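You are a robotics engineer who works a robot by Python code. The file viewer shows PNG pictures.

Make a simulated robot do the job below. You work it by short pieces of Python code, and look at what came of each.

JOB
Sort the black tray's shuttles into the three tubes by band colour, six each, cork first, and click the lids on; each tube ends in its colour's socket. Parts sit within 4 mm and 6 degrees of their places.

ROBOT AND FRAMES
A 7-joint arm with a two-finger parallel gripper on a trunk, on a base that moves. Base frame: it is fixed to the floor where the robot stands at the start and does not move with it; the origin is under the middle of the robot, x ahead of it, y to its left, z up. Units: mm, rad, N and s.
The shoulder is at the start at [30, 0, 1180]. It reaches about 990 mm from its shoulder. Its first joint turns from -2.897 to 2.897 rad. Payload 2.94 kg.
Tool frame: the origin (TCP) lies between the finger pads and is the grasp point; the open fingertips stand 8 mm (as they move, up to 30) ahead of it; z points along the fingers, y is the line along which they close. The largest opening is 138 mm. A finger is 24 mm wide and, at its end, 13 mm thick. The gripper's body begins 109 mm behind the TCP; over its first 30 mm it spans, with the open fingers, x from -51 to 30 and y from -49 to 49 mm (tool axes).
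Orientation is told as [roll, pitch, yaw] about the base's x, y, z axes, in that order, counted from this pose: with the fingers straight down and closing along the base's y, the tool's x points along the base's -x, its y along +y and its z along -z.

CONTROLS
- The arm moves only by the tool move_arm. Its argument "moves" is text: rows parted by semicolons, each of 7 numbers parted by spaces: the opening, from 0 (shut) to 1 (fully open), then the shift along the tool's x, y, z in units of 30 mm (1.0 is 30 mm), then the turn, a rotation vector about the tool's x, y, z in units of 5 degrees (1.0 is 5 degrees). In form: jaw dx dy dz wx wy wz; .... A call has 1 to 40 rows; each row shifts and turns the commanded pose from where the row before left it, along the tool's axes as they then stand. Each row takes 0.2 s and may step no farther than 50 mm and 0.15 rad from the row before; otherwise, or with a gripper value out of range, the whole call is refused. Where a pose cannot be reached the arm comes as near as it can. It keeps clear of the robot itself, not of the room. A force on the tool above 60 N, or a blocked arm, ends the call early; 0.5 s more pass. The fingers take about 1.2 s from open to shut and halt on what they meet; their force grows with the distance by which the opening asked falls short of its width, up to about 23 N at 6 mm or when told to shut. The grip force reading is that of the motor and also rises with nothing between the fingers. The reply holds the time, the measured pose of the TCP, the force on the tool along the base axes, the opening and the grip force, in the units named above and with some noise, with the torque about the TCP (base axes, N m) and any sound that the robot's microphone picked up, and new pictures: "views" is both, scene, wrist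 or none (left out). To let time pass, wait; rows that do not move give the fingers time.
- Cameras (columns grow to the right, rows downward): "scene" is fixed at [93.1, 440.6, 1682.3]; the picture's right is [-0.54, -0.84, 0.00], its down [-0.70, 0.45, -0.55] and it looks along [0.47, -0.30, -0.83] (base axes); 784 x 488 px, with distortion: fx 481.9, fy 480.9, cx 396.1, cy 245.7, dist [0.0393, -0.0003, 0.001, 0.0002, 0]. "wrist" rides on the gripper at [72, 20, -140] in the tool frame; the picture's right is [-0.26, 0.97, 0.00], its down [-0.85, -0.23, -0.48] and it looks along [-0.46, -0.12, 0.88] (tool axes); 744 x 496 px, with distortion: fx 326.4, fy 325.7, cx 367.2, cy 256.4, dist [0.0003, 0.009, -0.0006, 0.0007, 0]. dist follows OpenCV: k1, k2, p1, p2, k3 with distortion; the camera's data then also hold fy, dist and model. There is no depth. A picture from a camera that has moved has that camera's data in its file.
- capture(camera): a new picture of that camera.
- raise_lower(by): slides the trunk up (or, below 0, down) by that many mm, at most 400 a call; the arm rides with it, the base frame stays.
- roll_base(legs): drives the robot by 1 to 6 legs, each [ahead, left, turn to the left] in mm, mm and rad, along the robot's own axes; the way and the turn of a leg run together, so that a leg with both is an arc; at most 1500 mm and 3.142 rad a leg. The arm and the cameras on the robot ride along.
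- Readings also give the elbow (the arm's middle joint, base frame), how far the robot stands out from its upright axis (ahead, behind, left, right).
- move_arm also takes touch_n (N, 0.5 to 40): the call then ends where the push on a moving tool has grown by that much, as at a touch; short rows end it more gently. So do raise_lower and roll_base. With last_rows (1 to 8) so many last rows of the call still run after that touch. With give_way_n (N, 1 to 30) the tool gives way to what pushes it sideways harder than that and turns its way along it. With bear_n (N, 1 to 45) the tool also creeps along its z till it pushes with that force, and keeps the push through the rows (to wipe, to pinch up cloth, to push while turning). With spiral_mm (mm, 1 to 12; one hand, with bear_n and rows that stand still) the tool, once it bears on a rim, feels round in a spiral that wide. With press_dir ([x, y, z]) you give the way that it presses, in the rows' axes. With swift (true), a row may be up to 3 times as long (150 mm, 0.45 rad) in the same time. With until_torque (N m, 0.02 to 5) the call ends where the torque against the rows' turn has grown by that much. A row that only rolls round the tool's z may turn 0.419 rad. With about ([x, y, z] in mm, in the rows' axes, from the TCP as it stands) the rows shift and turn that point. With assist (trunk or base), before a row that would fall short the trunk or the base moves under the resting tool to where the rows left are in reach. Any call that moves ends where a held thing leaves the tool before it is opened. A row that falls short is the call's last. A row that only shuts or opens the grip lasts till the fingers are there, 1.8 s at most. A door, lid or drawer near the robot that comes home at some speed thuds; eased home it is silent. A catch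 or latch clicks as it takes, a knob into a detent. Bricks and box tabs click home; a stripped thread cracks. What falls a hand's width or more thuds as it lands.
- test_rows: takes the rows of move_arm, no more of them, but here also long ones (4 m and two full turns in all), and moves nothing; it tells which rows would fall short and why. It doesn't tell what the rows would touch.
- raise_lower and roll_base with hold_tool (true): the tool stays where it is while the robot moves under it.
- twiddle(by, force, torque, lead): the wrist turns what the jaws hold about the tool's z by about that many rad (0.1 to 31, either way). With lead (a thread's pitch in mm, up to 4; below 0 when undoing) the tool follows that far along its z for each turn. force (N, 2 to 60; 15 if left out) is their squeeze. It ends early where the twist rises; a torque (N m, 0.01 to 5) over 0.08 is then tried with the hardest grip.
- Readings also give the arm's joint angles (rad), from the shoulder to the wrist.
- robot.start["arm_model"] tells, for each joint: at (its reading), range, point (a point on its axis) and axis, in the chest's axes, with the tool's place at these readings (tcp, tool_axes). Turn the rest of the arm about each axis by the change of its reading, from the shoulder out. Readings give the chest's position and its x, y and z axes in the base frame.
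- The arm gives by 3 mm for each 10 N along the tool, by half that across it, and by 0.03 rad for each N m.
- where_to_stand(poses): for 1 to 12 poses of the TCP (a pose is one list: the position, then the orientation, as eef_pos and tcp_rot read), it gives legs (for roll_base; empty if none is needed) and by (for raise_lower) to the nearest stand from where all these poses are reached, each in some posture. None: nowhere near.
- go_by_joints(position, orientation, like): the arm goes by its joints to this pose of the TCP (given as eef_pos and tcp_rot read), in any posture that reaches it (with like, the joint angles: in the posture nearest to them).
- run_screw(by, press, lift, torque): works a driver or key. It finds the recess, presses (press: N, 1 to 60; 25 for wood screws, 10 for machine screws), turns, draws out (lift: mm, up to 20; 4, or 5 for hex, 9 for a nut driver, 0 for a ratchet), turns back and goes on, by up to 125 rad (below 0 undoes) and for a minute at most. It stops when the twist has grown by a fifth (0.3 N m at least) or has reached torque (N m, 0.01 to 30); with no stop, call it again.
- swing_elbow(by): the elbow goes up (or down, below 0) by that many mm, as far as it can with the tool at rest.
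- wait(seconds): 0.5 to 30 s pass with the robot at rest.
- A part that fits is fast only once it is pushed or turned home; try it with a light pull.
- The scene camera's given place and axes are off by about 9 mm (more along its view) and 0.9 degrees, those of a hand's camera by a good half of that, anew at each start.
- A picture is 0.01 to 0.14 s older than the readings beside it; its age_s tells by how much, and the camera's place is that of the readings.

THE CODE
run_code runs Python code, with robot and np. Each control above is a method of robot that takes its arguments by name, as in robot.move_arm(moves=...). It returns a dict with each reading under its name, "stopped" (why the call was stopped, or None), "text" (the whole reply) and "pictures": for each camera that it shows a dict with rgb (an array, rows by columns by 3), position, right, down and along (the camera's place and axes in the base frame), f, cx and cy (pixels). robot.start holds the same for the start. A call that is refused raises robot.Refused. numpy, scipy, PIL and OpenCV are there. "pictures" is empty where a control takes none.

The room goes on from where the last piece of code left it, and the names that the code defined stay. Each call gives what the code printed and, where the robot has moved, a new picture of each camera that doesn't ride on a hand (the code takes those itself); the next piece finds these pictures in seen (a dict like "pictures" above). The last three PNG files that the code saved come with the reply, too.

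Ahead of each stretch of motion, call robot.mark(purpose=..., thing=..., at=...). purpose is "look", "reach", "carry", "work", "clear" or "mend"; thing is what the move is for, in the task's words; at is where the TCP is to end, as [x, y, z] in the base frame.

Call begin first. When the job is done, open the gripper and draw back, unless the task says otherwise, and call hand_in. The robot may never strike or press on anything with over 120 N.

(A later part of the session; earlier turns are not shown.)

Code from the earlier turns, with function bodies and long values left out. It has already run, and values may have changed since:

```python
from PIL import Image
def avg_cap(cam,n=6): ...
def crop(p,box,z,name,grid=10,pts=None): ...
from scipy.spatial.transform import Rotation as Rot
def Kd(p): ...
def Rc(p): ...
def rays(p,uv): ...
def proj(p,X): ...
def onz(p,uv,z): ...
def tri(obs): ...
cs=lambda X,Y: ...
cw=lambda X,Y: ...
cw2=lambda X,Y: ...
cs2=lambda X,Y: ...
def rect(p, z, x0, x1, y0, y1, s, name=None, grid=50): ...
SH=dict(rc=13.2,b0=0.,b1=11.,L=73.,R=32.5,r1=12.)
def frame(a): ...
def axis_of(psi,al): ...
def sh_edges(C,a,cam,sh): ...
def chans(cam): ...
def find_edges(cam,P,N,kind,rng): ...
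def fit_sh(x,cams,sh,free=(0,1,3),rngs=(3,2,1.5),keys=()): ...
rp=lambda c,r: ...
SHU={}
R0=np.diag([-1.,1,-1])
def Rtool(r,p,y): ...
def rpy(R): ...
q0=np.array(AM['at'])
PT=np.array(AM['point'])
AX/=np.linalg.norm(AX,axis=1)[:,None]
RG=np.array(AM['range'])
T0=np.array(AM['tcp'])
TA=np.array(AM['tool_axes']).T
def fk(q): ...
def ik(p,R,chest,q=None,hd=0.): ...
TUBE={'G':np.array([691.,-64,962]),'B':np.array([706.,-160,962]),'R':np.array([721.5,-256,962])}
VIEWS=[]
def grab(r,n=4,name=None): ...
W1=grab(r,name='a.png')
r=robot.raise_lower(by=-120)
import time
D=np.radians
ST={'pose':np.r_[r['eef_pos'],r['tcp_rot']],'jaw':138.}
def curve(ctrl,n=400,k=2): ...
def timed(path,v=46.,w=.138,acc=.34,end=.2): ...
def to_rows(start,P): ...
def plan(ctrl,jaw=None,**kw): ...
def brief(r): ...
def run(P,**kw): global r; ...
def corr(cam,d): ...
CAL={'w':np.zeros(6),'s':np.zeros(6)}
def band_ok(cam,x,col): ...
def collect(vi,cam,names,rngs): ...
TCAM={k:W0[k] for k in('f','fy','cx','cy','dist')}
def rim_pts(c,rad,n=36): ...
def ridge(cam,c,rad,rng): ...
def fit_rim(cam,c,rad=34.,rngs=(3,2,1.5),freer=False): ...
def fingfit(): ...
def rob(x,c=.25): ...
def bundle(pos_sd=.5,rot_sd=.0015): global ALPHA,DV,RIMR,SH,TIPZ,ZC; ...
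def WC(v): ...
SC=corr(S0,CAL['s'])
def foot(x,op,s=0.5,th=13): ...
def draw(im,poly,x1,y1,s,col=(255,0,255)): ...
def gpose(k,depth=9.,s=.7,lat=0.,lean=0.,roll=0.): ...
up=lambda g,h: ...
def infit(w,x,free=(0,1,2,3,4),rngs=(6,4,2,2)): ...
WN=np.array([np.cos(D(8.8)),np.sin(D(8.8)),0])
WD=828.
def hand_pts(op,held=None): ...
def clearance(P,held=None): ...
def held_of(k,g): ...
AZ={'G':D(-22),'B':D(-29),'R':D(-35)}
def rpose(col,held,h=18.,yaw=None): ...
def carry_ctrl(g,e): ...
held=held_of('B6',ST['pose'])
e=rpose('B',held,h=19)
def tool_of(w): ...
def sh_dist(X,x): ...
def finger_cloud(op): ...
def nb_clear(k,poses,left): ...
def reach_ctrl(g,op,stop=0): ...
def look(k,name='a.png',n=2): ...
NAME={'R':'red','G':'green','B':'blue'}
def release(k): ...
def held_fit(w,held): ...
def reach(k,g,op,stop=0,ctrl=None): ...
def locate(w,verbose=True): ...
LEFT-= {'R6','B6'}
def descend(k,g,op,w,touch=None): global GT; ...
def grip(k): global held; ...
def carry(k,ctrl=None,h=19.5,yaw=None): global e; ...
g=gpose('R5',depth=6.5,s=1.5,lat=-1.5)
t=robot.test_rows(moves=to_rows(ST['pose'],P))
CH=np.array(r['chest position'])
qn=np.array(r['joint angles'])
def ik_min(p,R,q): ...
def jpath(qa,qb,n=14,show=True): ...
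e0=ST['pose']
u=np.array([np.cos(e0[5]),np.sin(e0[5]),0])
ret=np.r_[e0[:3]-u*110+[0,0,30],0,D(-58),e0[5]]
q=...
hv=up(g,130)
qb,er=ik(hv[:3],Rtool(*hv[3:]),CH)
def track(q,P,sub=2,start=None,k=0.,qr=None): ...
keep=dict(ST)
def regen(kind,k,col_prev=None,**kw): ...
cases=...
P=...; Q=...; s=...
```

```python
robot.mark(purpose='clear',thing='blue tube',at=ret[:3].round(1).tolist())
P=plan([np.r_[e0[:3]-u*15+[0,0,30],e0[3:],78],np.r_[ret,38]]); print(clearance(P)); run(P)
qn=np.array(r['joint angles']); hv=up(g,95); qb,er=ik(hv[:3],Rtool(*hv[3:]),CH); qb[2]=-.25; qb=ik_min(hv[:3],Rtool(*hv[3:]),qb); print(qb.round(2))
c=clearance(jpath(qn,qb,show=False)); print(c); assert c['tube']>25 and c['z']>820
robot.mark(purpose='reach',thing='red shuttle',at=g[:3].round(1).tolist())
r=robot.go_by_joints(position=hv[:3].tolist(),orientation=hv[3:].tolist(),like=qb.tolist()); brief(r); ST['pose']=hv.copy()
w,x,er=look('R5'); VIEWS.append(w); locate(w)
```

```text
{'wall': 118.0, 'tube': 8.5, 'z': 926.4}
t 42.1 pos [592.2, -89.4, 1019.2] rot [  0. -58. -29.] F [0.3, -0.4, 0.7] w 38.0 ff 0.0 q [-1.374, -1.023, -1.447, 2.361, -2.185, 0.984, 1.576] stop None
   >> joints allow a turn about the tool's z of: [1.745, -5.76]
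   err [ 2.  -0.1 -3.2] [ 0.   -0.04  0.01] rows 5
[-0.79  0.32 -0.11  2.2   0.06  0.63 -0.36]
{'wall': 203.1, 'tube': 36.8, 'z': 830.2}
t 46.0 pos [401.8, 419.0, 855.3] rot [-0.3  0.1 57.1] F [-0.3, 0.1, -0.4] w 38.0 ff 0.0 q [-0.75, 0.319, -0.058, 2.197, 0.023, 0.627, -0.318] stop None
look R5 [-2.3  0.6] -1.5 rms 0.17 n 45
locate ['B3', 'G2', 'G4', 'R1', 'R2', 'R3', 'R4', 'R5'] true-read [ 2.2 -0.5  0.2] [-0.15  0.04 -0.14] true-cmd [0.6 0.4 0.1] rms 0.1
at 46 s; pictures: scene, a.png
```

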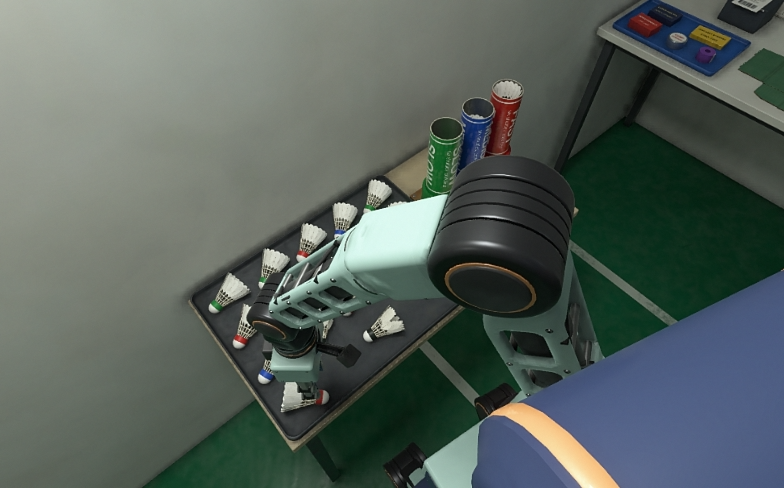

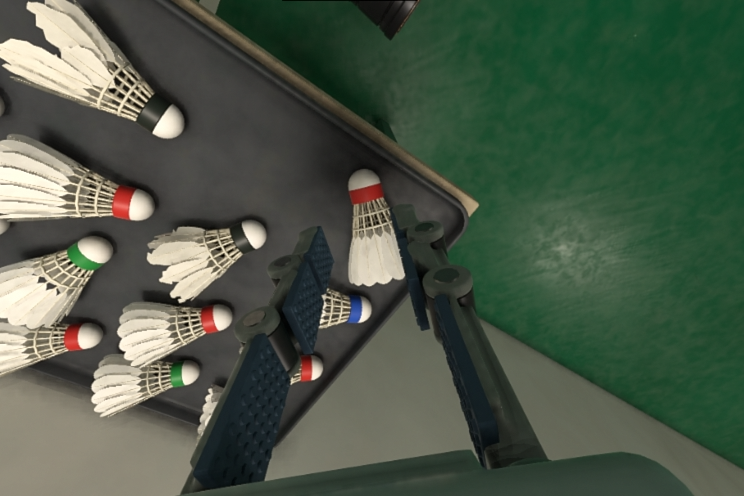

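```python
im=rect(WC(w),731,350,450,370,480,7,grid=20)
Rg=Rtool(*g[3:]); 
for sg in(-1,1):
    f=np.array([[i*12,sg*(18+j),30] for i,j in((-1,0),(1,0),(1,13),(-1,13))])@Rg.T+g[:3]-np.array([2.2,-.5,0]); draw(im,f,450,480,7)
Image.fromarray(np.clip(im*1.4,0,255).astype(np.uint8)).save('a.png')
KS=[np.array([[0,-a[2],a[1]],[a[2],0,-a[0]],[-a[1],a[0],0]]) for a in AX]; K2=[k@k for k in KS]; I3=np.eye(3)
def fk(q):
    R=I3;t=np.zeros(3);pts=np.empty((7,3));axs=np.empty((7,3)); s=np.sin(q-q0); c=1-np.cos(q-q0)
    for i in range(7):
        pts[i]=R@PT[i]+t; axs[i]=R@AX[i]; R=R@(I3+s[i]*KS[i]+c[i]*K2[i]); t=pts[i]-R@PT[i]
    return R@T0+t,R@TA,pts,axs
def ftrack(q,start,P,sub=3):
    A_=np.vstack([start[:6],P[:,:6]]); f=np.arange(1,len(P)*sub+1)/sub
    M=np.c_[tuple(np.interp(f,np.arange(len(A_)),A_[:,j]) for j in range(6))]; M=np.vstack([M,M[-1],M[-1]])
    Rs=Rot.from_euler('xyz',M[:,3:]).as_matrix()@R0; Q=[q]; em=0
    for m,R in zip(M,Rs):
        t,Rq,Pp,A=fk(q); E=R@Rq.T; e=np.r_[(m[:3]-CH-t)/300,(E[2,1]-E[1,2])/2,(E[0,2]-E[2,0])/2,(E[1,0]-E[0,1])/2]
        d=t-Pp; J=np.vstack([(A[:,1]*d[:,2]-A[:,2]*d[:,1])/300,(A[:,2]*d[:,0]-A[:,0]*d[:,2])/300,(A[:,0]*d[:,1]-A[:,1]*d[:,0])/300,A.T])
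        q=q+J.T@np.linalg.solve(J@J.T+1e-4*np.eye(6),e); Q.append(q)
    return np.array(Q)
def fclear(P,held,start):
    Q=np.vstack([start,P]); Q=np.vstack([Q,(Q[1:]+Q[:-1])/2]); Rs=Rot.from_euler('xyz',Q[:,3:6]).as_matrix()@R0
    H=hand_pts(Q[:,6].mean() if held is not None else 70,held); X=np.einsum('nij,mj->nmi',Rs,H)+Q[:,None,:3]
    wall=(WD-X@WN).min(1); tb=np.full(len(Q),1e9)
    for t in TUBE.values():
        dr=np.hypot(X[...,0]-t[0],X[...,1]-t[1])-35; dz=X[...,2]-t[2]
        tb=np.minimum(tb,np.where((dr>0)&(dz>0),np.hypot(dr,dz),np.maximum(dr,dz)).min(1))
    return Q,wall,tb,X[...,2].min(1)
def via_ctrl(g,e,z,lift=75,rise=26):
    a=up(g,lift); u=np.array([np.cos(e[5]),np.sin(e[5]),0]); b=np.r_[e[:3]+[0,0,rise]-u*6,e[3:6]]
    sh=CH+[30,0,0]
    def cyl(p):
        W=p[:3]-272*Rtool(*p[3:6])[:,2]-sh; return np.array([np.hypot(*W[:2]),np.arctan2(W[1],W[0]),W[2]])
    ca,cb=cyl(a),cyl(b); out=[a]
    for j,(fw,fp,fy,dz) in enumerate(((.4,.2,.55,55),(.85,.7,.95,65))):
        v=z[5*j:5*j+5]; c=ca+(cb-ca)*(fw+.15*v[0]); c[2]+=dz+30*v[3]; c[0]+=25*v[4]
        o=np.r_[a[3]*(1-j)*.6,a[4]+(b[4]-a[4])*(fp+.15*v[1]),a[5]+(b[5]-a[5])*(fy+.15*v[2])]
        W=sh+[c[0]*np.cos(c[1]),c[0]*np.sin(c[1]),c[2]]; out.append(np.r_[W+272*Rtool(*o)[:,2],o])
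    return out+[b]
def shape(make,held,e_of,iters=14,pop=22,seed=0,dim=11):
    q=np.array(r['joint angles']); start=np.r_[ST['pose'],ST['jaw']]; rng=np.random.default_rng(seed)
    def cost(z,full=False):
        P=make(z); Q=ftrack(q,start,P); X,wall,tb,zm=fclear(P,held,start); e,g=e_of(z)
        dq=np.diff(Q,axis=0); c=np.linalg.norm(dq,axis=1).sum()+.04*len(P)+.004*np.linalg.norm(np.diff(X[:len(P)+1,:3],axis=0),axis=1).sum()+3*max(0,np.abs(dq).max()*15-.9)
        c+=1.5*Q[-1,2]**2+1.0*Q[-1,4]**2+.03*z@z+4*max(0,.3-Q[:,1].min())+4*max(0,Q[:,3].max()-2.38)+5*max(0,np.abs(Q[:,4]).max()-1.3)
        need=np.minimum(35,4+.45*np.linalg.norm(X[:,:3]-e[:3],axis=1)); c+=.15*np.maximum(0,need-tb).max()
        dg=np.linalg.norm(X[:,:2]-g[:2],axis=1); c+=.15*np.maximum(0,np.minimum(55,22+.3*dg)-wall).max()
        c+=.15*np.maximum(0,np.minimum(830,715+dg*5)-zm).max()
        return (c,P,Q) if full else c
    m=np.zeros(dim); sg=np.ones(dim); best=(cost(m),m)
    for it in range(iters):
        Z=m+sg*rng.standard_normal((pop,dim)); cs=np.array([cost(z) for z in Z]); i=np.argsort(cs)[:pop//4]
        if cs[i[0]]<best[0]: best=(cs[i[0]],Z[i[0]])
        sg=.65*sg+.35*np.sqrt(((Z[i]-m)**2).mean(0)); m=Z[i].mean(0)
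    if cost(m)<best[0]: best=(cost(m),m)
    c,P,Q=cost(best[1],True); print('shape cost %.2f rows %d'%(c,len(P)),'end q',Q[-1].round(2),'minq2 %.2f maxq4 %.2f max|q5| %.2f'%(Q[:,1].min(),Q[:,3].max(),np.abs(Q[:,4]).max()))
    return best[1],P
def plan_carry(k,h=19.5):
    col=k[0]; g=ST['pose'].copy()
    ef=lambda z:(rpose(col,held,h=h,yaw=AZ[col]+D(9)*np.tanh(z[10]*.6)),g)
    z,P=shape(lambda z:plan(via_ctrl(g,ef(z)[0],z)+[ef(z)[0]]),held,ef); return ef(z)[0],P
def plan_reach(g,op,stop,rise=26):
    e=ST['pose'].copy(); j0=ST['jaw']
    def mk(z):
        c=via_ctrl(g,e,z,lift=100,rise=rise)[::-1]; return plan([np.r_[q,j] for q,j in zip(c,[j0,j0*.8+op*.2,op,op])]+[np.r_[up(g,55),op],np.r_[up(g,stop),op]])
    return shape(mk,None,lambda z:(e,g),dim=10)[1]
t=time.time(); keep=dict(ST); rk=r; qg=ik_min(g[:3],Rg,np.array(r['joint angles'])); r={'joint angles':qg}; ST['pose']=g.copy(); ST['jaw']=19; held=held_of('R5',g)
e_,P=plan_carry('R5'); print(np.c_[P[:,:3],np.degrees(P[:,3:6])].round()); print(clearance(P,held),time.time()-t); ST.update(keep); r=rk
```

```text
shape cost 8.87 rows 23 end q [ 0.29  0.65 -0.39  1.95 -0.07 -0.75  0.28] minq2 0.07 maxq4 2.22 max|q5| 0.15
[[ 402.  418.  776.    0.    0.   57.]
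 [ 404.  416.  806.    0.    0.   56.]
 [ 411.  409.  847.    0.    1.   49.]
 [ 420.  399.  870.    0.    1.   42.]
 [ 437.  380.  888.    0.    0.   34.]
 [ 459.  351.  906.    0.   -3.   27.]
 [ 484.  319.  923.    0.   -8.   21.]
 [ 510.  285.  939.    0.  -12.   15.]
 [ 535.  252.  954.    0.  -17.   10.]
 [ 561.  218.  968.    0.  -22.    5.]
 [ 586.  184.  982.    0.  -27.    0.]
 [ 612.  149.  996.    0.  -32.   -5.]
 [ 636.  113. 1009.    0.  -37.   -9.]
 [ 659.   77. 1021.    0.  -42.  -14.]
 [ 680.   38. 1031.    0.  -48.  -18.]
 [ 698.   -2. 1040.    0.  -53.  -22.]
 [ 712.  -44. 1045.    0.  -58.  -26.]
 [ 719.  -88. 1046.    0.  -63.  -29.]
 [ 715. -132. 1040.    0.  -67.  -32.]
 [ 707. -175. 1030.    0.  -71.  -33.]
 [ 701. -212. 1016.    0.  -74.  -34.]
 [ 700. -231. 1002.    0.  -75.  -35.]
 [ 700. -235.  994.    0.  -76.  -35.]]
{'wall': 66.6, 'tube': 6.5, 'z': 724.2} 6.731025457382202
at 46 s; pictures: a.png
```

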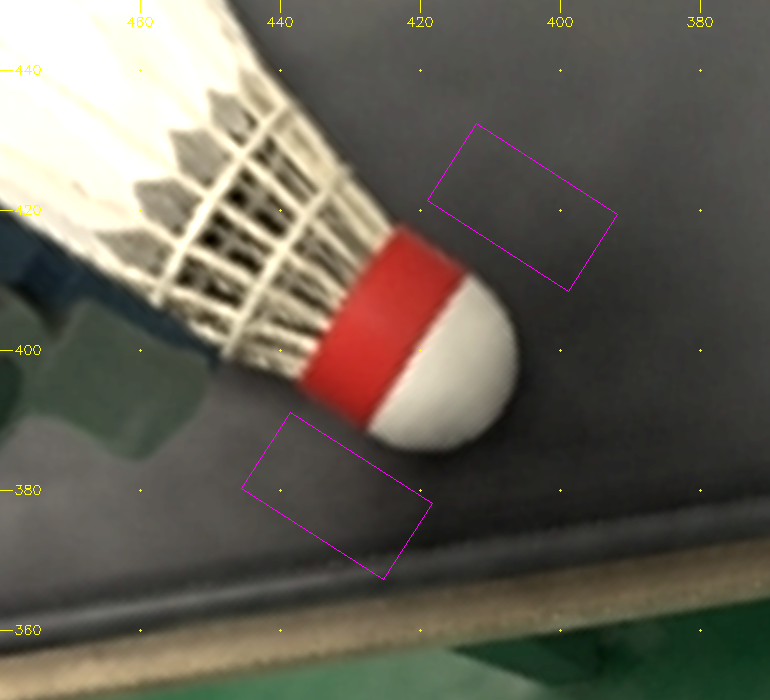

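```python
def carry(k,h=19.5):
    global e
    col=k[0]; e,P=plan_carry(k,h); c=clearance(P,held); t=robot.test_rows(moves=to_rows(ST['pose'],P))['text']; print(c,t)
    assert c['tube']>4 and c['wall']>15 and t.startswith('every row')
    robot.mark(purpose='carry',thing=f'{NAME[col]} shuttle to the {NAME[col]} tube',at=e[:3].round(1).tolist())
    run(P); assert not r['stopped']
    w=avg_cap('wrist',2); C,a,er,x,_=held_fit(w,held); p=np.array(r['eef_pos']); R=Rtool(*r['tcp_rot'])
    off=p+R@C-TUBE[col]; tilt=np.degrees(np.arccos((R@a)[2])); print('over tube',off.round(1),'tilt',round(tilt,1),'rms',round(er,2),'elbow',r['elbow'])
    Image.fromarray(w['rgb']).save('b.png'); return off,tilt,er
g=gpose('R5',depth=5.8,s=1.5,lat=-1.2); GT=g.copy(); gc=g.copy(); gc[:3]-=[.6,.3,0]
robot.mark(purpose='reach',thing='red shuttle',at=g[:3].round(1).tolist())
run(plan([np.r_[up(gc,50),38],np.r_[up(gc,7),38]],v=35))
run(plan([np.r_[gc,38]],v=4,acc=1,end=.5),touch_n=3); assert not r['stopped']
grip('R5'); off,tilt,er=carry('R5')
```

```text
t 47.4 pos [401.1, 419.8, 770.6] rot [ 0.2 -0.1 57.2] F [0.9, 0.8, 9.3] w 38.0 ff 0.0 q [-0.737, 0.531, -0.045, 2.218, 0.061, 0.394, -0.356] stop None
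   >> joints allow a turn about the tool's z of: [4.363, -3.665]
   err [-0.1  1.8  2.5] [ 0.17 -0.11 -0.06] rows 5
t 48.3 pos [401.4, 419.9, 770.5] rot [ 0.5  0.1 57.2] F [0.7, 0.5, 0.9] w 38.0 ff 0.1 q [-0.724, 0.531, -0.037, 2.217, 0.065, 0.396, -0.363] stop stopped in row 2: the force on the tool changed by as much as was asked; the commanded pose now lies on the row's line, as far along as the tool got
   >> joints allow a turn about the tool's z of: [4.363, -3.665]
   >> stopped in row 2: the force on the tool changed by as much as was asked; the commanded pose now lies on the row's line, as far along as the tool got
   err [0.2 1.9 9.4] [ 0.46  0.06 -0.06] rows 3
Traceback (most recent call last):
  File "code33", line 14, in <module>
    run(plan([np.r_[gc,38]],v=4,acc=1,end=.5),touch_n=3); assert not r['stopped']
                                                                 ^^^^^^^^^^^^^^^^
AssertionError
at 48 s; pictures: scene
```

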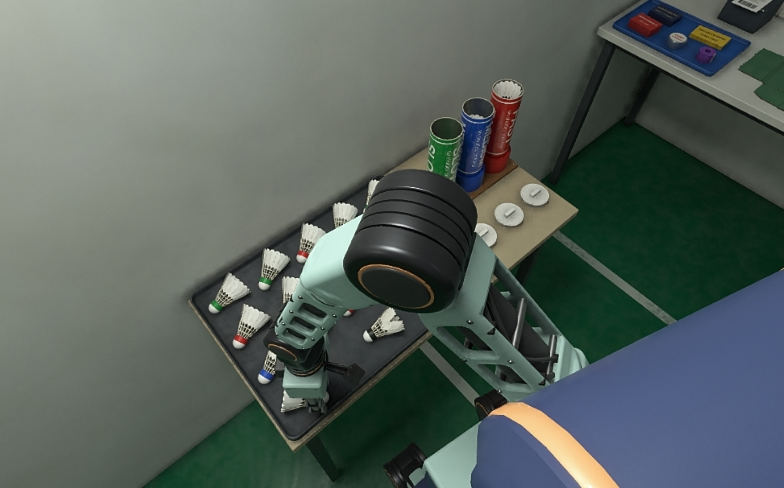

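```python
print(r['ft_torque'])
w,x,er=look('R5',n=4); locate(w); cam=WC(w)
crop(w,(260,150,500,390),5,'b.png',pts=proj(cam,sh_edges(SHU['R5'][:3],axis_of(*SHU['R5'][3:]),cam,SH)[0]))
s=avg_cap('scene',4); crop(s,(260,350,380,450),9,'c.png',grid=0)
```

```text
[0.01, -0.03, -0.01]
look R5 [-1.6  1.2] -1.5 rms 0.31 n 43
locate ['G2', 'R2', 'R3', 'R4', 'R5'] true-read [ 1.5 -1.3  0.1] [-0.12  0.19 -0.12] true-cmd [ 0.3 -1.7  1.4] rms 0.13
at 48 s; pictures: a.png, b.png, c.png
```

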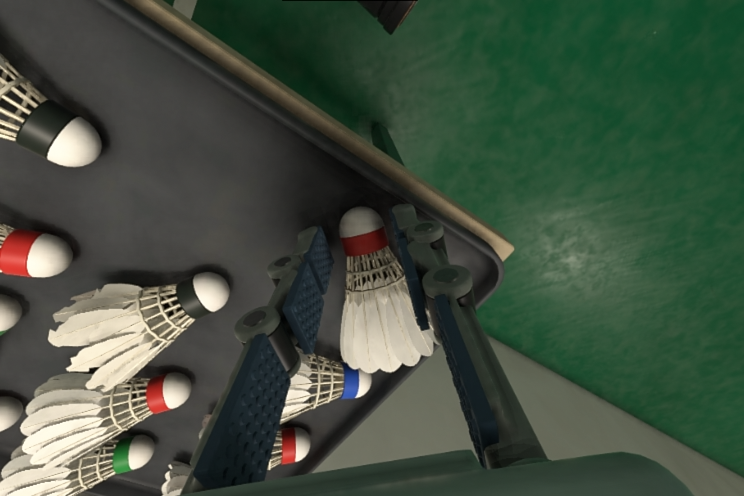

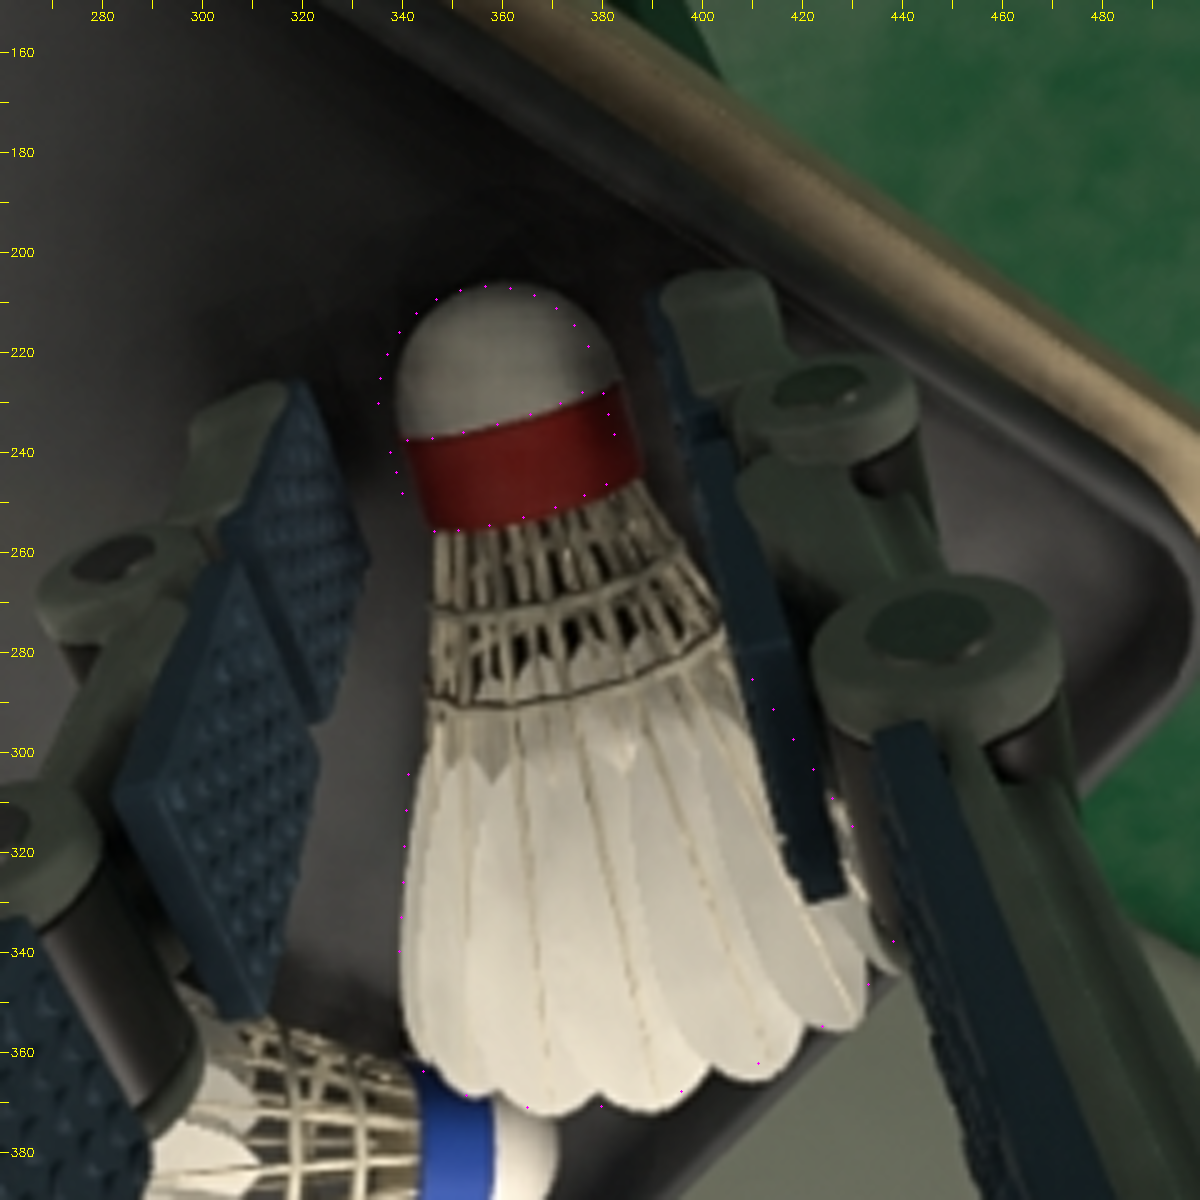

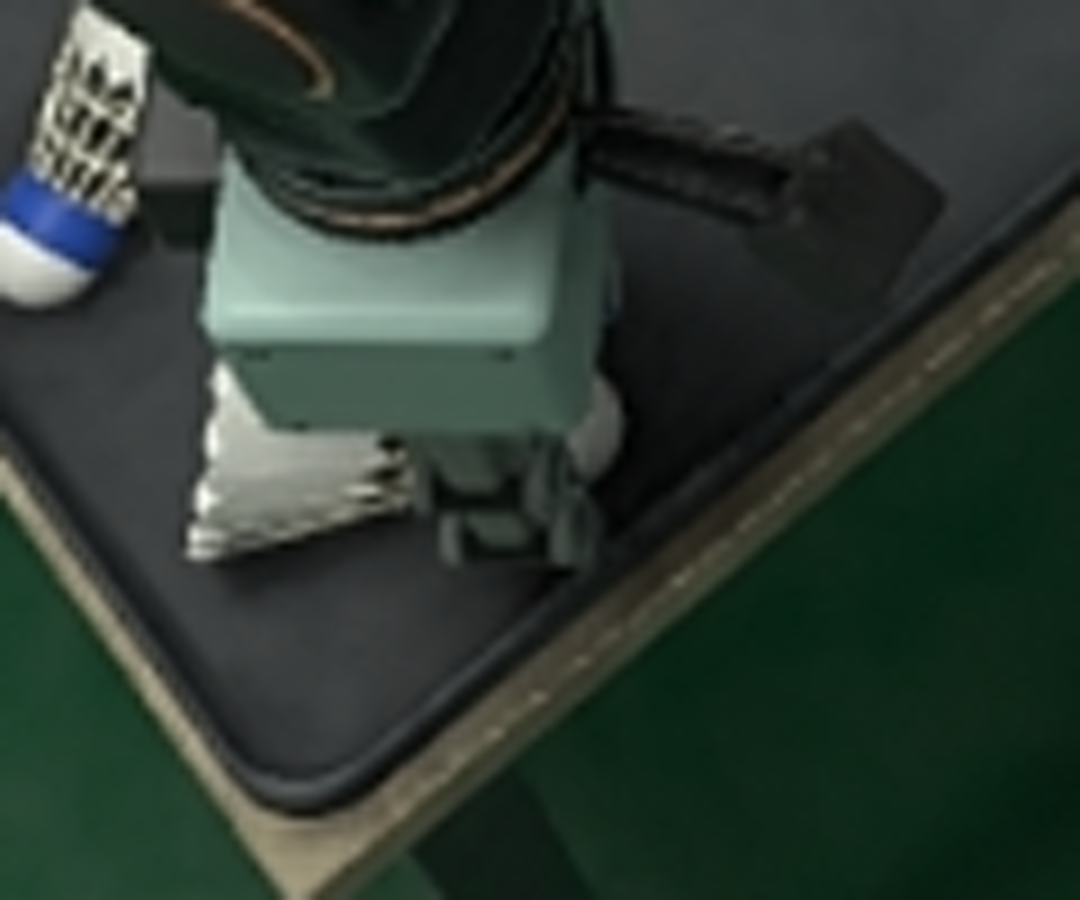

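```python
g=gpose('R5',depth=7,s=3,lat=-4); GT=g.copy(); gc=g.copy(); gc[:3]-=[.3,-1.0,0.3]
robot.mark(purpose='mend',thing='red shuttle at the tray rim',at=g[:3].round(1).tolist())
top=gc.copy(); top[2]=ST['pose'][2]+1.2
run([np.r_[top,34],np.r_[top,34]])
run(plan([np.r_[gc,34]],v=4,acc=1,end=.5),touch_n=3)
w,x,er=look('R5',n=2)
```

```text
t 49.0 pos [404.3, 417.0, 773.0] rot [-0.4  0.  57.2] F [-0.5, 0.1, -0.1] w 34.0 ff 0.0 q [-0.742, 0.527, -0.054, 2.217, 0.052, 0.396, -0.349] stop None
   >> joints allow a turn about the tool's z of: [4.363, -3.665]
   err [-0.3 -2.   1.3] [-0.4   0.   -0.06] rows 2
t 50.2 pos [404.9, 417.4, 760.1] rot [-0.4  0.  57.2] F [0.4, 0.0, -0.3] w 34.0 ff 0.0 q [-0.737, 0.56, -0.051, 2.213, 0.052, 0.367, -0.351] stop None
   >> joints allow a turn about the tool's z of: [4.363, -3.665]
   err [ 0.3 -1.6  0.1] [-0.4   0.   -0.06] rows 4
look R5 [ 2.6 -1.5] 3.6 rms 0.46 n 24
at 50 s; pictures: scene, a.png
```

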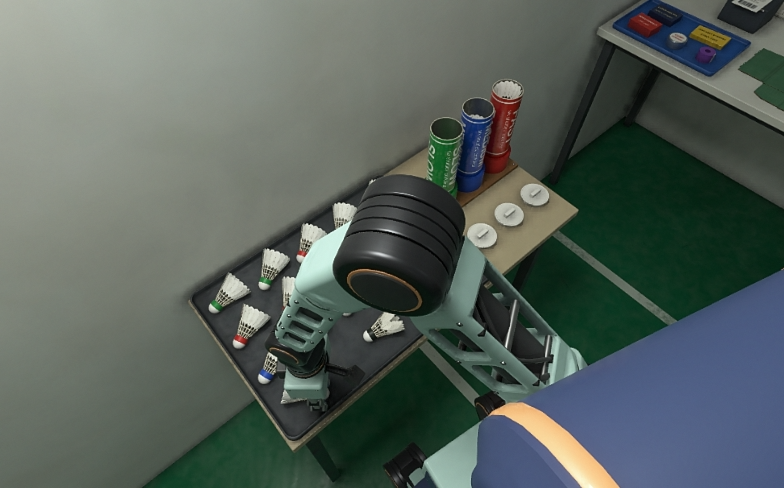

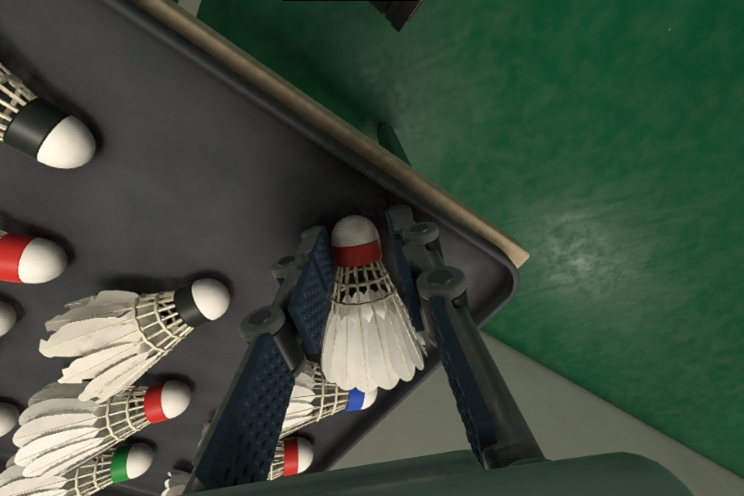

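```python
def grip(k):
    global held
    held=held_of(k,GT)
    run([np.r_[ST['pose'],18]])
    assert 24.5<r['gripper_width']<28.5 and r['finger_force']>8, 'grip'
    w=avg_cap('wrist',2); C,a,er,x,cam2=held_fit(w,held); print('held',held[0].round(1),'->',C.round(1),np.degrees(x[3:]).round(1),round(er,2))
    Image.fromarray(w['rgb']).save('a.png')
    assert abs(C[0]-held[0][0])<5 and abs(x[3])<D(6)
    held=(C,held[1])
robot.mark(purpose='reach',thing='red shuttle',at=g[:3].round(1).tolist())
grip('R5'); off,tilt,er=carry('R5',h=20)
```

```text
t 51.4 pos [404.6, 417.3, 760.4] rot [-0.4  0.  57.2] F [0.4, 0.7, -0.2] w 25.6 ff 23.1 q [-0.737, 0.56, -0.051, 2.215, 0.052, 0.367, -0.351] stop None
   >> mean force: [0.06, -0.42, 0.02]
   >> joints allow a turn about the tool's z of: [4.363, -3.665]
   err [-0.  -1.7  0.4] [-0.4   0.   -0.06] rows 1
held [ 2.9  0.  23.7] -> [ 0.4  0.  23.7] [-0.4 12.7] 0.34
shape cost 9.22 rows 23 end q [ 0.21  0.67 -0.48  1.95 -0.07 -0.75  0.34] minq2 0.05 maxq4 2.22 max|q5| 0.08
{'wall': 77.6, 'tube': 7.0, 'z': 723.9} every row is in reach
t 56.5 pos [700.9, -234.1, 996.6] rot [  1.  -76.4 -37. ] F [1.3, 1.0, -1.2] w 25.6 ff 22.4 q [0.194, 0.674, -0.506, 1.957, -0.07, -0.761, 0.36] stop None
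   >> joints allow a turn about the tool's z of: [5.236, -5.236]
   err [0.4 0.2 3.4] [ 0.97 -0.68 -1.13] rows 23
over tube [ 0.4  0.1 23.5] tilt 2.6 rms 0.31 elbow [348.3, 113.3, 1323.6]
at 56 s; pictures: scene, a.png, b.png
```

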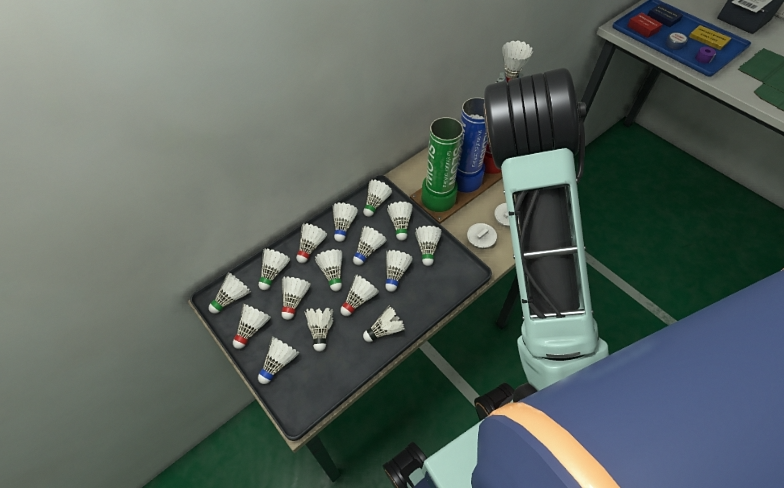

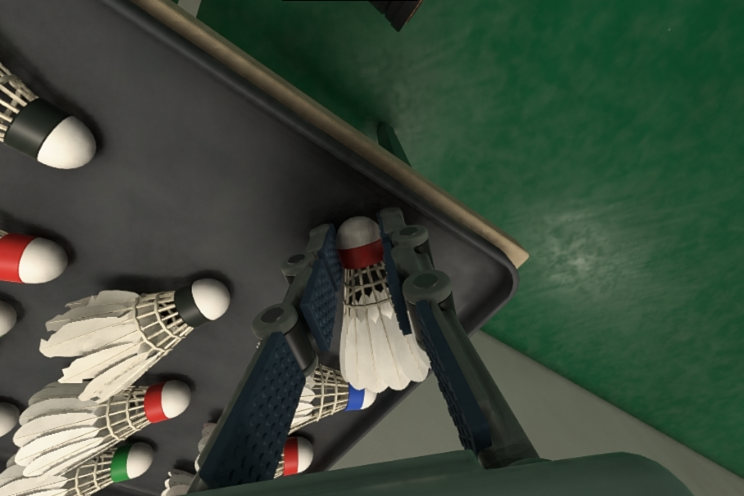

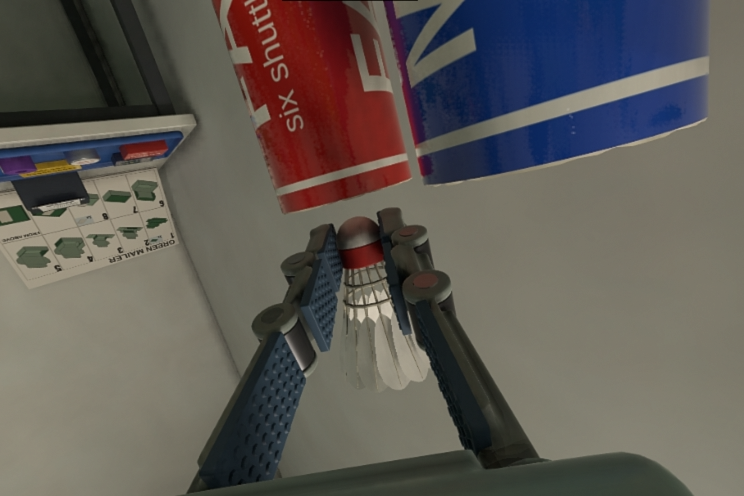

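```python
E=Rtool(0,0,SHU['R5'][3])@Rtool(D(.46),D(.06),SHU['R5'][3]-D(.06)).T
ST['pose']=np.r_[np.array([401.2,418.0,770.7])+E@(ST['pose'][:3]-[401.4,419.9,770.5]),rpy(E@Rtool(*ST['pose'][3:]))]
def run(P,**kw):
    global r
    P=np.atleast_2d(P); s0=ST['pose'].copy(); r=robot.move_arm(moves=to_rows(ST['pose'],P),**kw); brief(r)
    m=np.r_[r['eef_pos'],r['tcp_rot']]; e=m[:3]-P[-1,:3]; er=Rot.from_matrix(Rtool(*m[3:])@Rtool(*P[-1,3:6]).T).as_rotvec()
    print('   err',e.round(1),np.degrees(er).round(2),'rows',len(P))
    if r['stopped']:
        A=np.vstack([s0,P[:,:6]]); f=np.linspace(0,len(P),len(P)*50+1); M=np.c_[tuple(np.interp(f,np.arange(len(A)),A[:,j]) for j in range(6))]
        ST['pose']=M[np.linalg.norm(M[:,:3]-m[:3],axis=1).argmin()]
    else: ST['pose']=P[-1,:6].copy()
    ST['jaw']=P[-1,6]; return r
def brief(r):
    print('t',r['time'],'pos',r['eef_pos'],'rot',np.degrees(r['tcp_rot']).round(1),'F',r['wrist_force'],'w',r['gripper_width'],'ff',r['finger_force'],'q',np.round(r['joint angles'],2))
    known=('time','eef_pos','tcp_rot','wrist_force','ft_torque','gripper_width','finger_force','joint angles','elbow','trunk travel','robot x','stands out','chest ','joints allow','mean force')
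    for l in r['text'].split('\n'):
        if not l.startswith(known): print('   >>',l)
release('R5')
s=avg_cap('scene',4); crop(s,(440,35,555,130),8,'a.png',grid=0)
```

```text
t 57.4 pos [700.9, -234.2, 996.8] rot [  0.7 -75.9 -36.4] F [0.2, 1.3, 0.5] w 77.8 ff 0.1 q [ 0.2   0.67 -0.5   1.96 -0.09 -0.75  0.36]
   err [ 1.6  0.9 -1.1] [0.22 0.14 0.05] rows 1
at 57 s; pictures: scene, c.png, a.png
```

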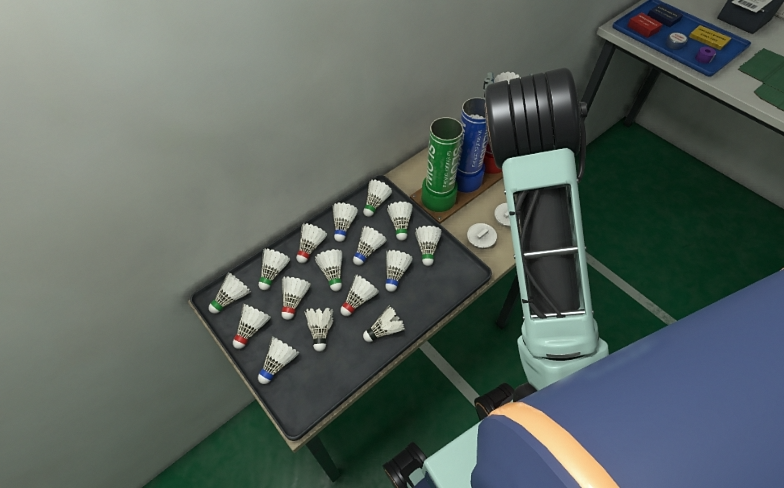

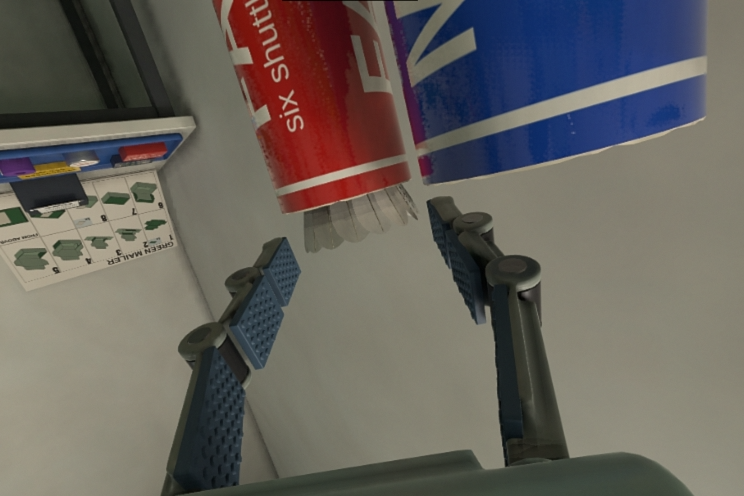

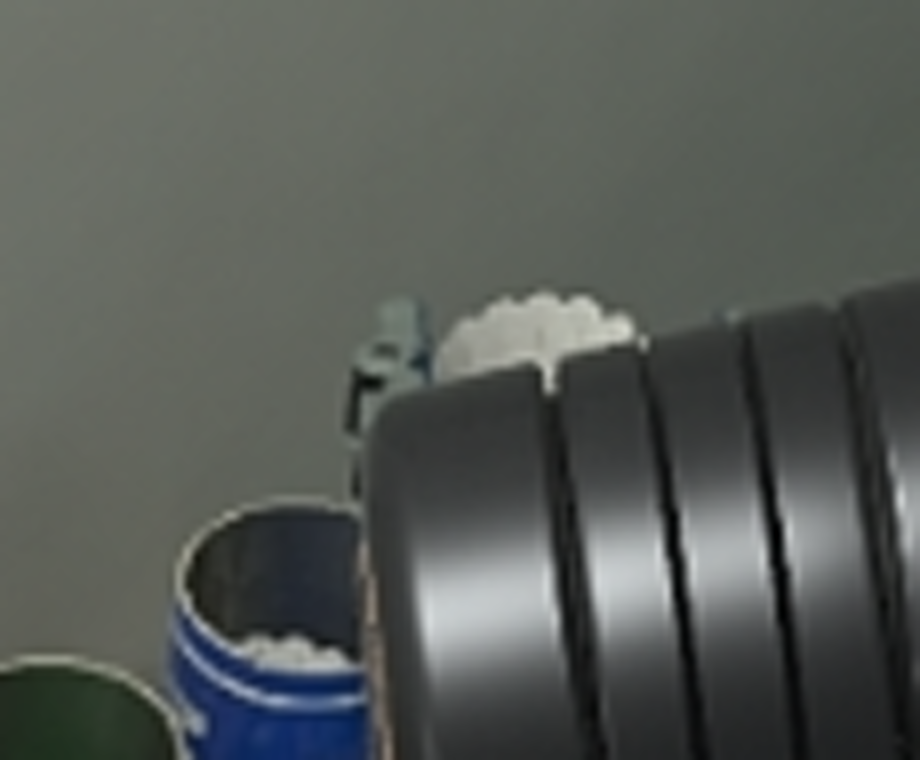

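```python
def wcam(w):
    """wrist camera placed by the mean of both pose readings"""
    p,R=tool_of(w); p2=np.array(r['eef_pos']); p=.3*p+.7*p2; t=corr(TCAM,CAL['w']); c=dict(w); c['position']=p+R@t['position']; c['right'],c['down'],c['along']=(R@Rc(t)).T; return c
w=avg_cap('wrist',4); cam=wcam(w)
pts=np.vstack([proj(cam,rim_pts(TUBE['R'],35,90)[0]),proj(cam,rim_pts(TUBE['R']+[0,0,20],32,60)[0])])
crop(w,(240,140,480,310),5,'a.png',pts=pts)
```

```text
at 57 s; pictures: a.png
```

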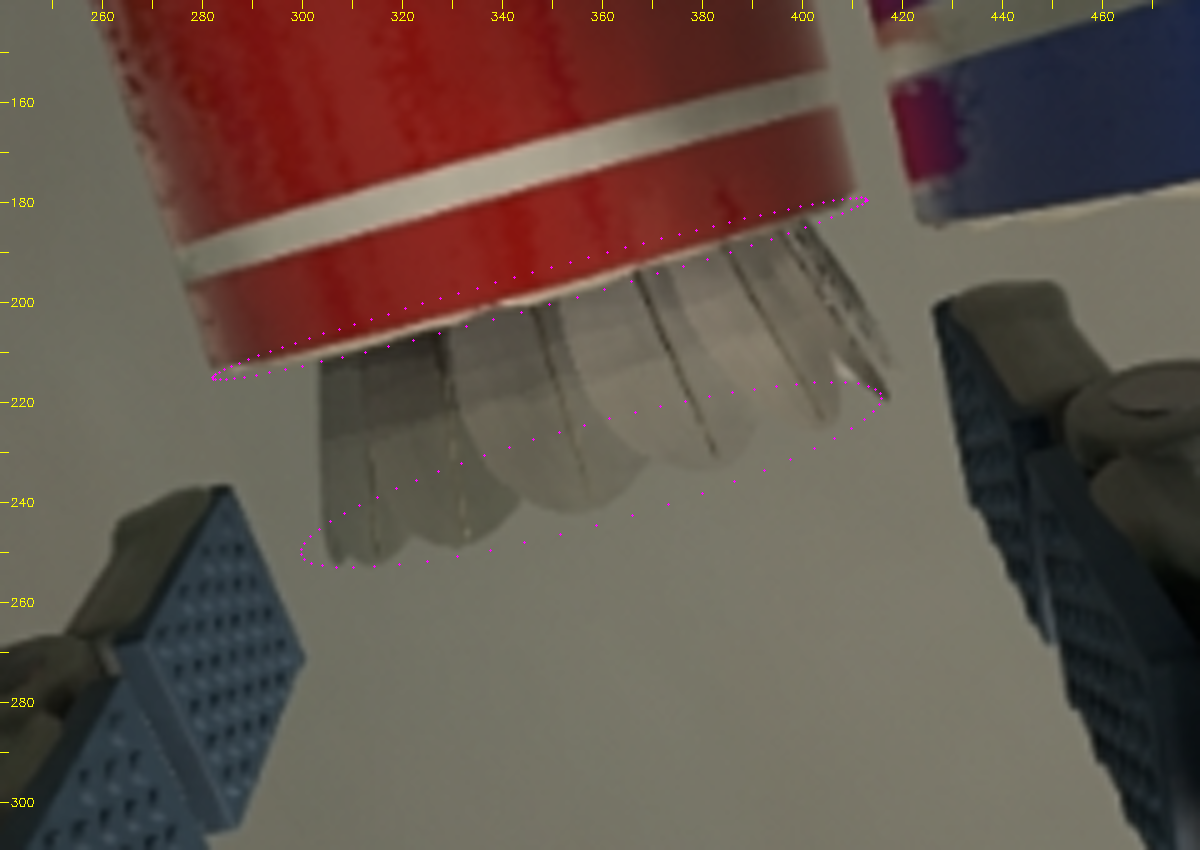

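```python
def push_pose(col,hc,op=48,fwd=4):
    o=ST['pose'][3:6]; R=Rtool(*o); u=R[:,2].copy(); u[2]=0; u/=np.linalg.norm(u)
    return np.r_[TUBE[col]+u*fwd+[0,0,hc]-R@np.array([12,0,28.9]),o]
def push(col,top,end=1.5,touch=9):
    off=np.array(r['eef_pos'])-ST['pose'][:3]
    a=push_pose(col,top+7); b=push_pose(col,end); a[:3]-=off; b[:3]-=off
    robot.mark(purpose='work',thing=f'press the {NAME[col]} shuttles down into the {NAME[col]} tube',at=b[:3].round(1).tolist())
    m=ST['pose']+(a-ST['pose'])*.6
    run([np.r_[m,78],np.r_[a,76],np.r_[a,48]])
    run(plan([np.r_[b,48]],v=5,acc=1,end=.5),touch_n=touch)
    w=avg_cap('wrist',2); Image.fromarray(w['rgb']).save('c.png'); print(r['ft_torque']); return w
w=push('R',20)
```

```text
t 58.9 pos [699.6, -235.3, 1013.0] rot [  1.  -76.5 -36.6] F [-0.9, -0.3, -0.5] w 47.7 ff 0.0 q [ 0.2   0.64 -0.51  1.96 -0.09 -0.73  0.36]
   err [-0.6  0.9 -0.6] [-0.08 -0.36  0.1 ] rows 3
t 60.4 pos [702.1, -235.0, 987.3] rot [  0.9 -76.2 -36.6] F [1.5, -0.4, 0.2] w 47.7 ff 0.1 q [ 0.21  0.7  -0.5   1.95 -0.07 -0.78  0.36]
   >> heard: thud
   err [ 1.9  1.2 -0.8] [ 0.08 -0.12  0.1 ] rows 6
[0.01, 0.0, 0.02]
at 60 s; pictures: scene, c.png
```

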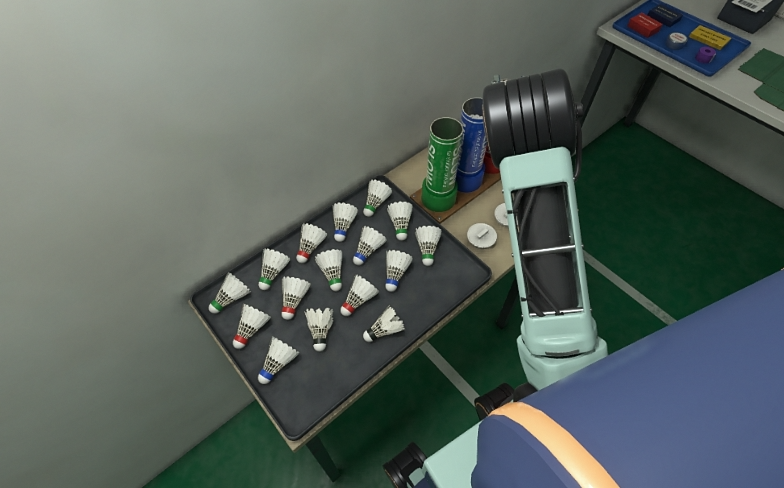

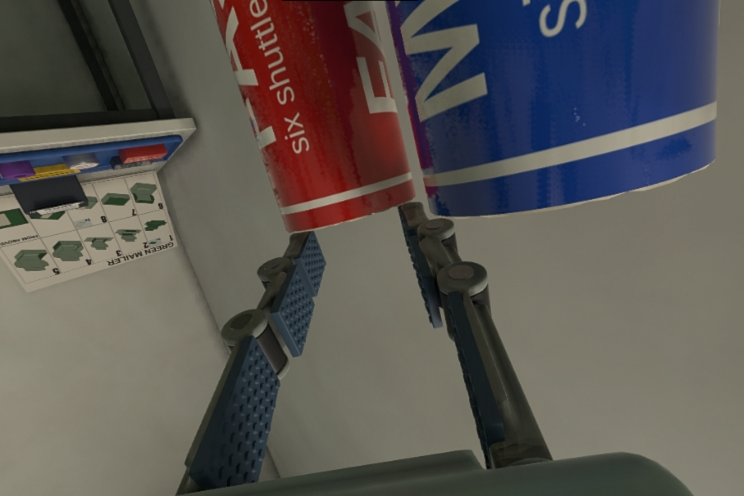

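```python
ims=[]
for cam in (SC,WC(VIEWS[-1]),WC(W1)):
    im=rect(cam,740,440,780,470,580,3.6,grid=20)
    for k in('B3','R2','G1'):
        for f in foot(SHU[k],38,s=1.5): draw(im,f,780,580,3.6)
    ims.append(im)
Image.fromarray(np.clip(np.hstack(ims)*1.6,0,255).astype(np.uint8)).save('a.png')
```

```text
at 60 s; pictures: a.png
```

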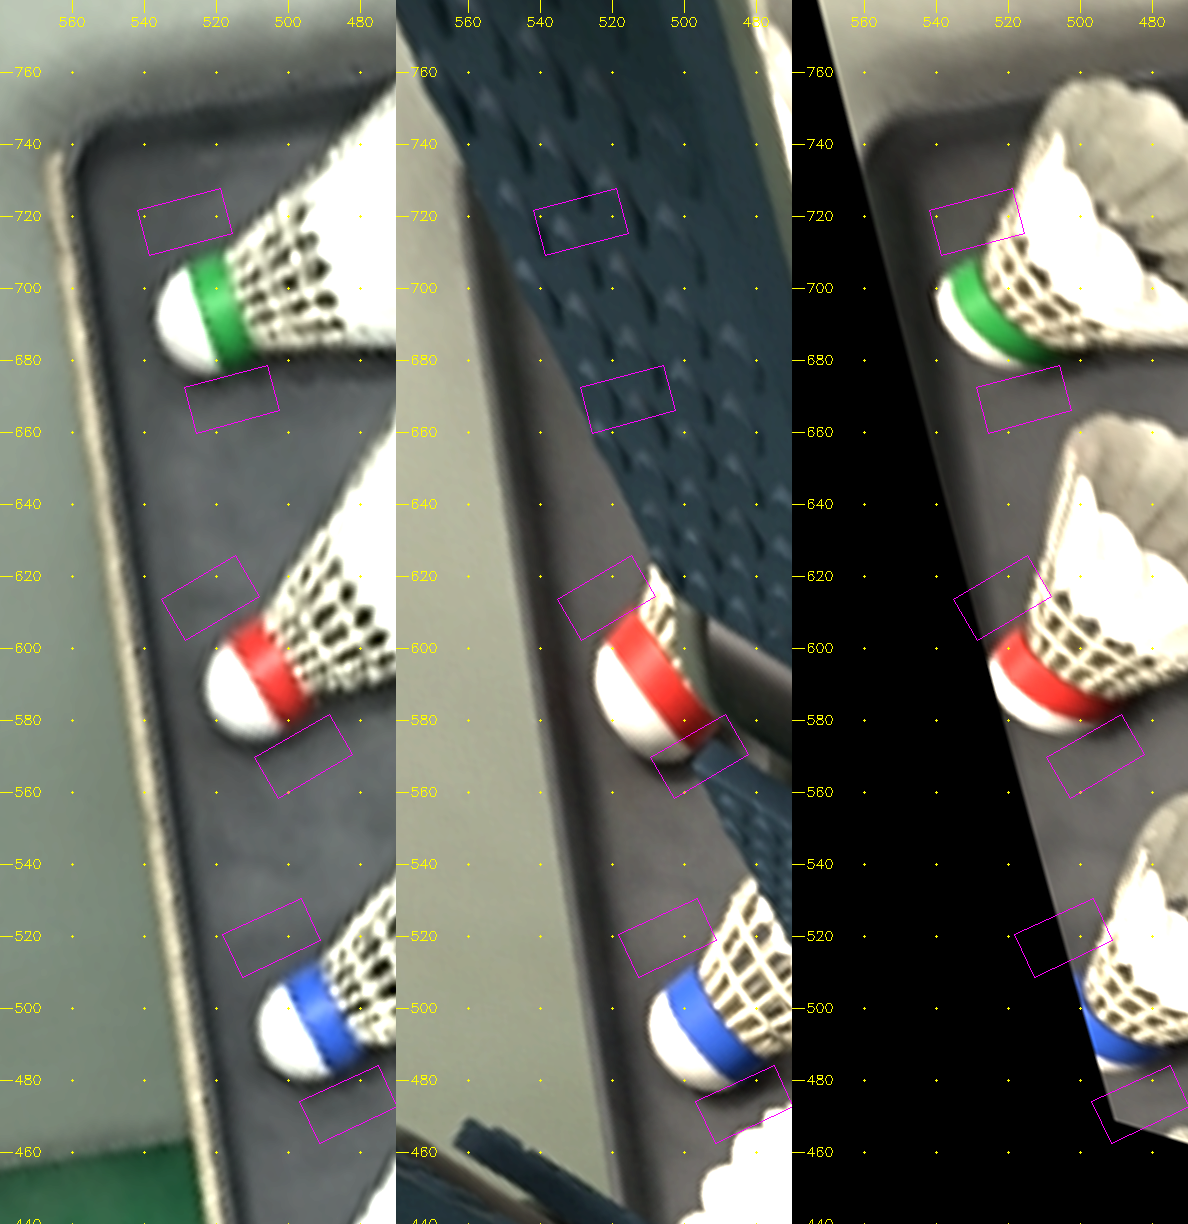

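```python
def reach(k,g,op,stop=24,rise=26):
    P=plan_reach(g,op,stop,rise); c=clearance(P); c0=fclear(P[:1],None,np.r_[ST['pose'],ST['jaw']])[2][0]; nb=nb_clear(k,P[-6:],LEFT); t=robot.test_rows(moves=to_rows(ST['pose'],P))['text']; print(k,c,nb,t)
    assert c['tube']>min(3,c0-1) and c['wall']>15 and t.startswith('every row') and nb[1]>2
    robot.mark(purpose='reach',thing=f'{NAME[k[0]]} shuttle',at=g[:3].round(1).tolist())
    run(P); assert not r['stopped']
    w,x,er=look(k); VIEWS.append(w); return w
g=gpose('B3',depth=8,s=1.5,lat=-1.2); w=reach('B3',g,37); descend('B3',g,37,w,touch=3); grip('B3'); off,tilt,er=carry('B3')
```

```text
shape cost 9.54 rows 22 end q [-1.    0.74 -0.41  1.79  0.43  0.7   1.49] minq2 0.37 maxq4 1.98 max|q5| 0.43
B3 {'wall': 64.4, 'tube': 2.3, 'z': 752.9} ('R2', np.float64(52.7)) every row is in reach
t 65.2 pos [493.5, 493.8, 782.5] rot [ -0.3   0.  -65.2] F [-0.4, 0.5, 0.0] w 37.3 ff 0.1 q [-0.98  0.74 -0.38  1.79  0.41  0.7   1.51]
   err [-1.9  0.3 -0.4] [-0.14  0.31 -0.03] rows 22
look B3 [ 0.1 -2.3] 0.6 rms 0.29 n 45
locate ['B3', 'G1', 'R2'] true-read [ 0.1  2.  -0.8] [ 0.09  0.05 -0.  ] true-cmd [-0.9  0.7  0.6] rms 0.13
t 66.7 pos [496.5, 492.1, 759.8] rot [ -0.3   0.  -65.1] F [0.1, -0.5, -0.4] w 37.3 ff 0.0 q [-0.96  0.79 -0.36  1.78  0.43  0.65  1.49]
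   err [-0.2 -0.8  1.1] [-0.12  0.26  0.08] rows 6
t 67.9 pos [496.6, 492.1, 759.9] rot [ -0.2   0.  -65.1] F [-0.4, 0.3, 0.7] w 25.5 ff 22.9 q [-0.96  0.79 -0.36  1.78  0.43  0.65  1.49]
   err [-0.1 -0.8  1.2] [-0.07  0.16  0.08] rows 1
held [ 1.5  0.  22.3] -> [ 2.   0.  22.3] [-0.6 11.9] 0.25
shape cost 11.02 rows 21 end q [-0.58  1.2  -1.36  2.16 -0.22 -0.87  1.29] minq2 0.48 maxq4 2.17 max|q5| 0.68
{'wall': 60.7, 'tube': 6.5, 'z': 724.0} every row is in reach
t 72.5 pos [685.5, -140.6, 993.4] rot [ -1.  -75.6 -33.3] F [0.4, -0.8, -1.1] w 25.5 ff 23.0 q [-0.57  1.19 -1.35  2.16 -0.22 -0.87  1.27]
   err [-1.1  0.  -0.5] [-0.17  0.2  -0.16] rows 21
over tube [-1.1 -0.1 19.4] tilt 2.4 rms 0.17 elbow [413.6, 332.1, 1180.4]
at 73 s; pictures: scene, a.png, b.png
```

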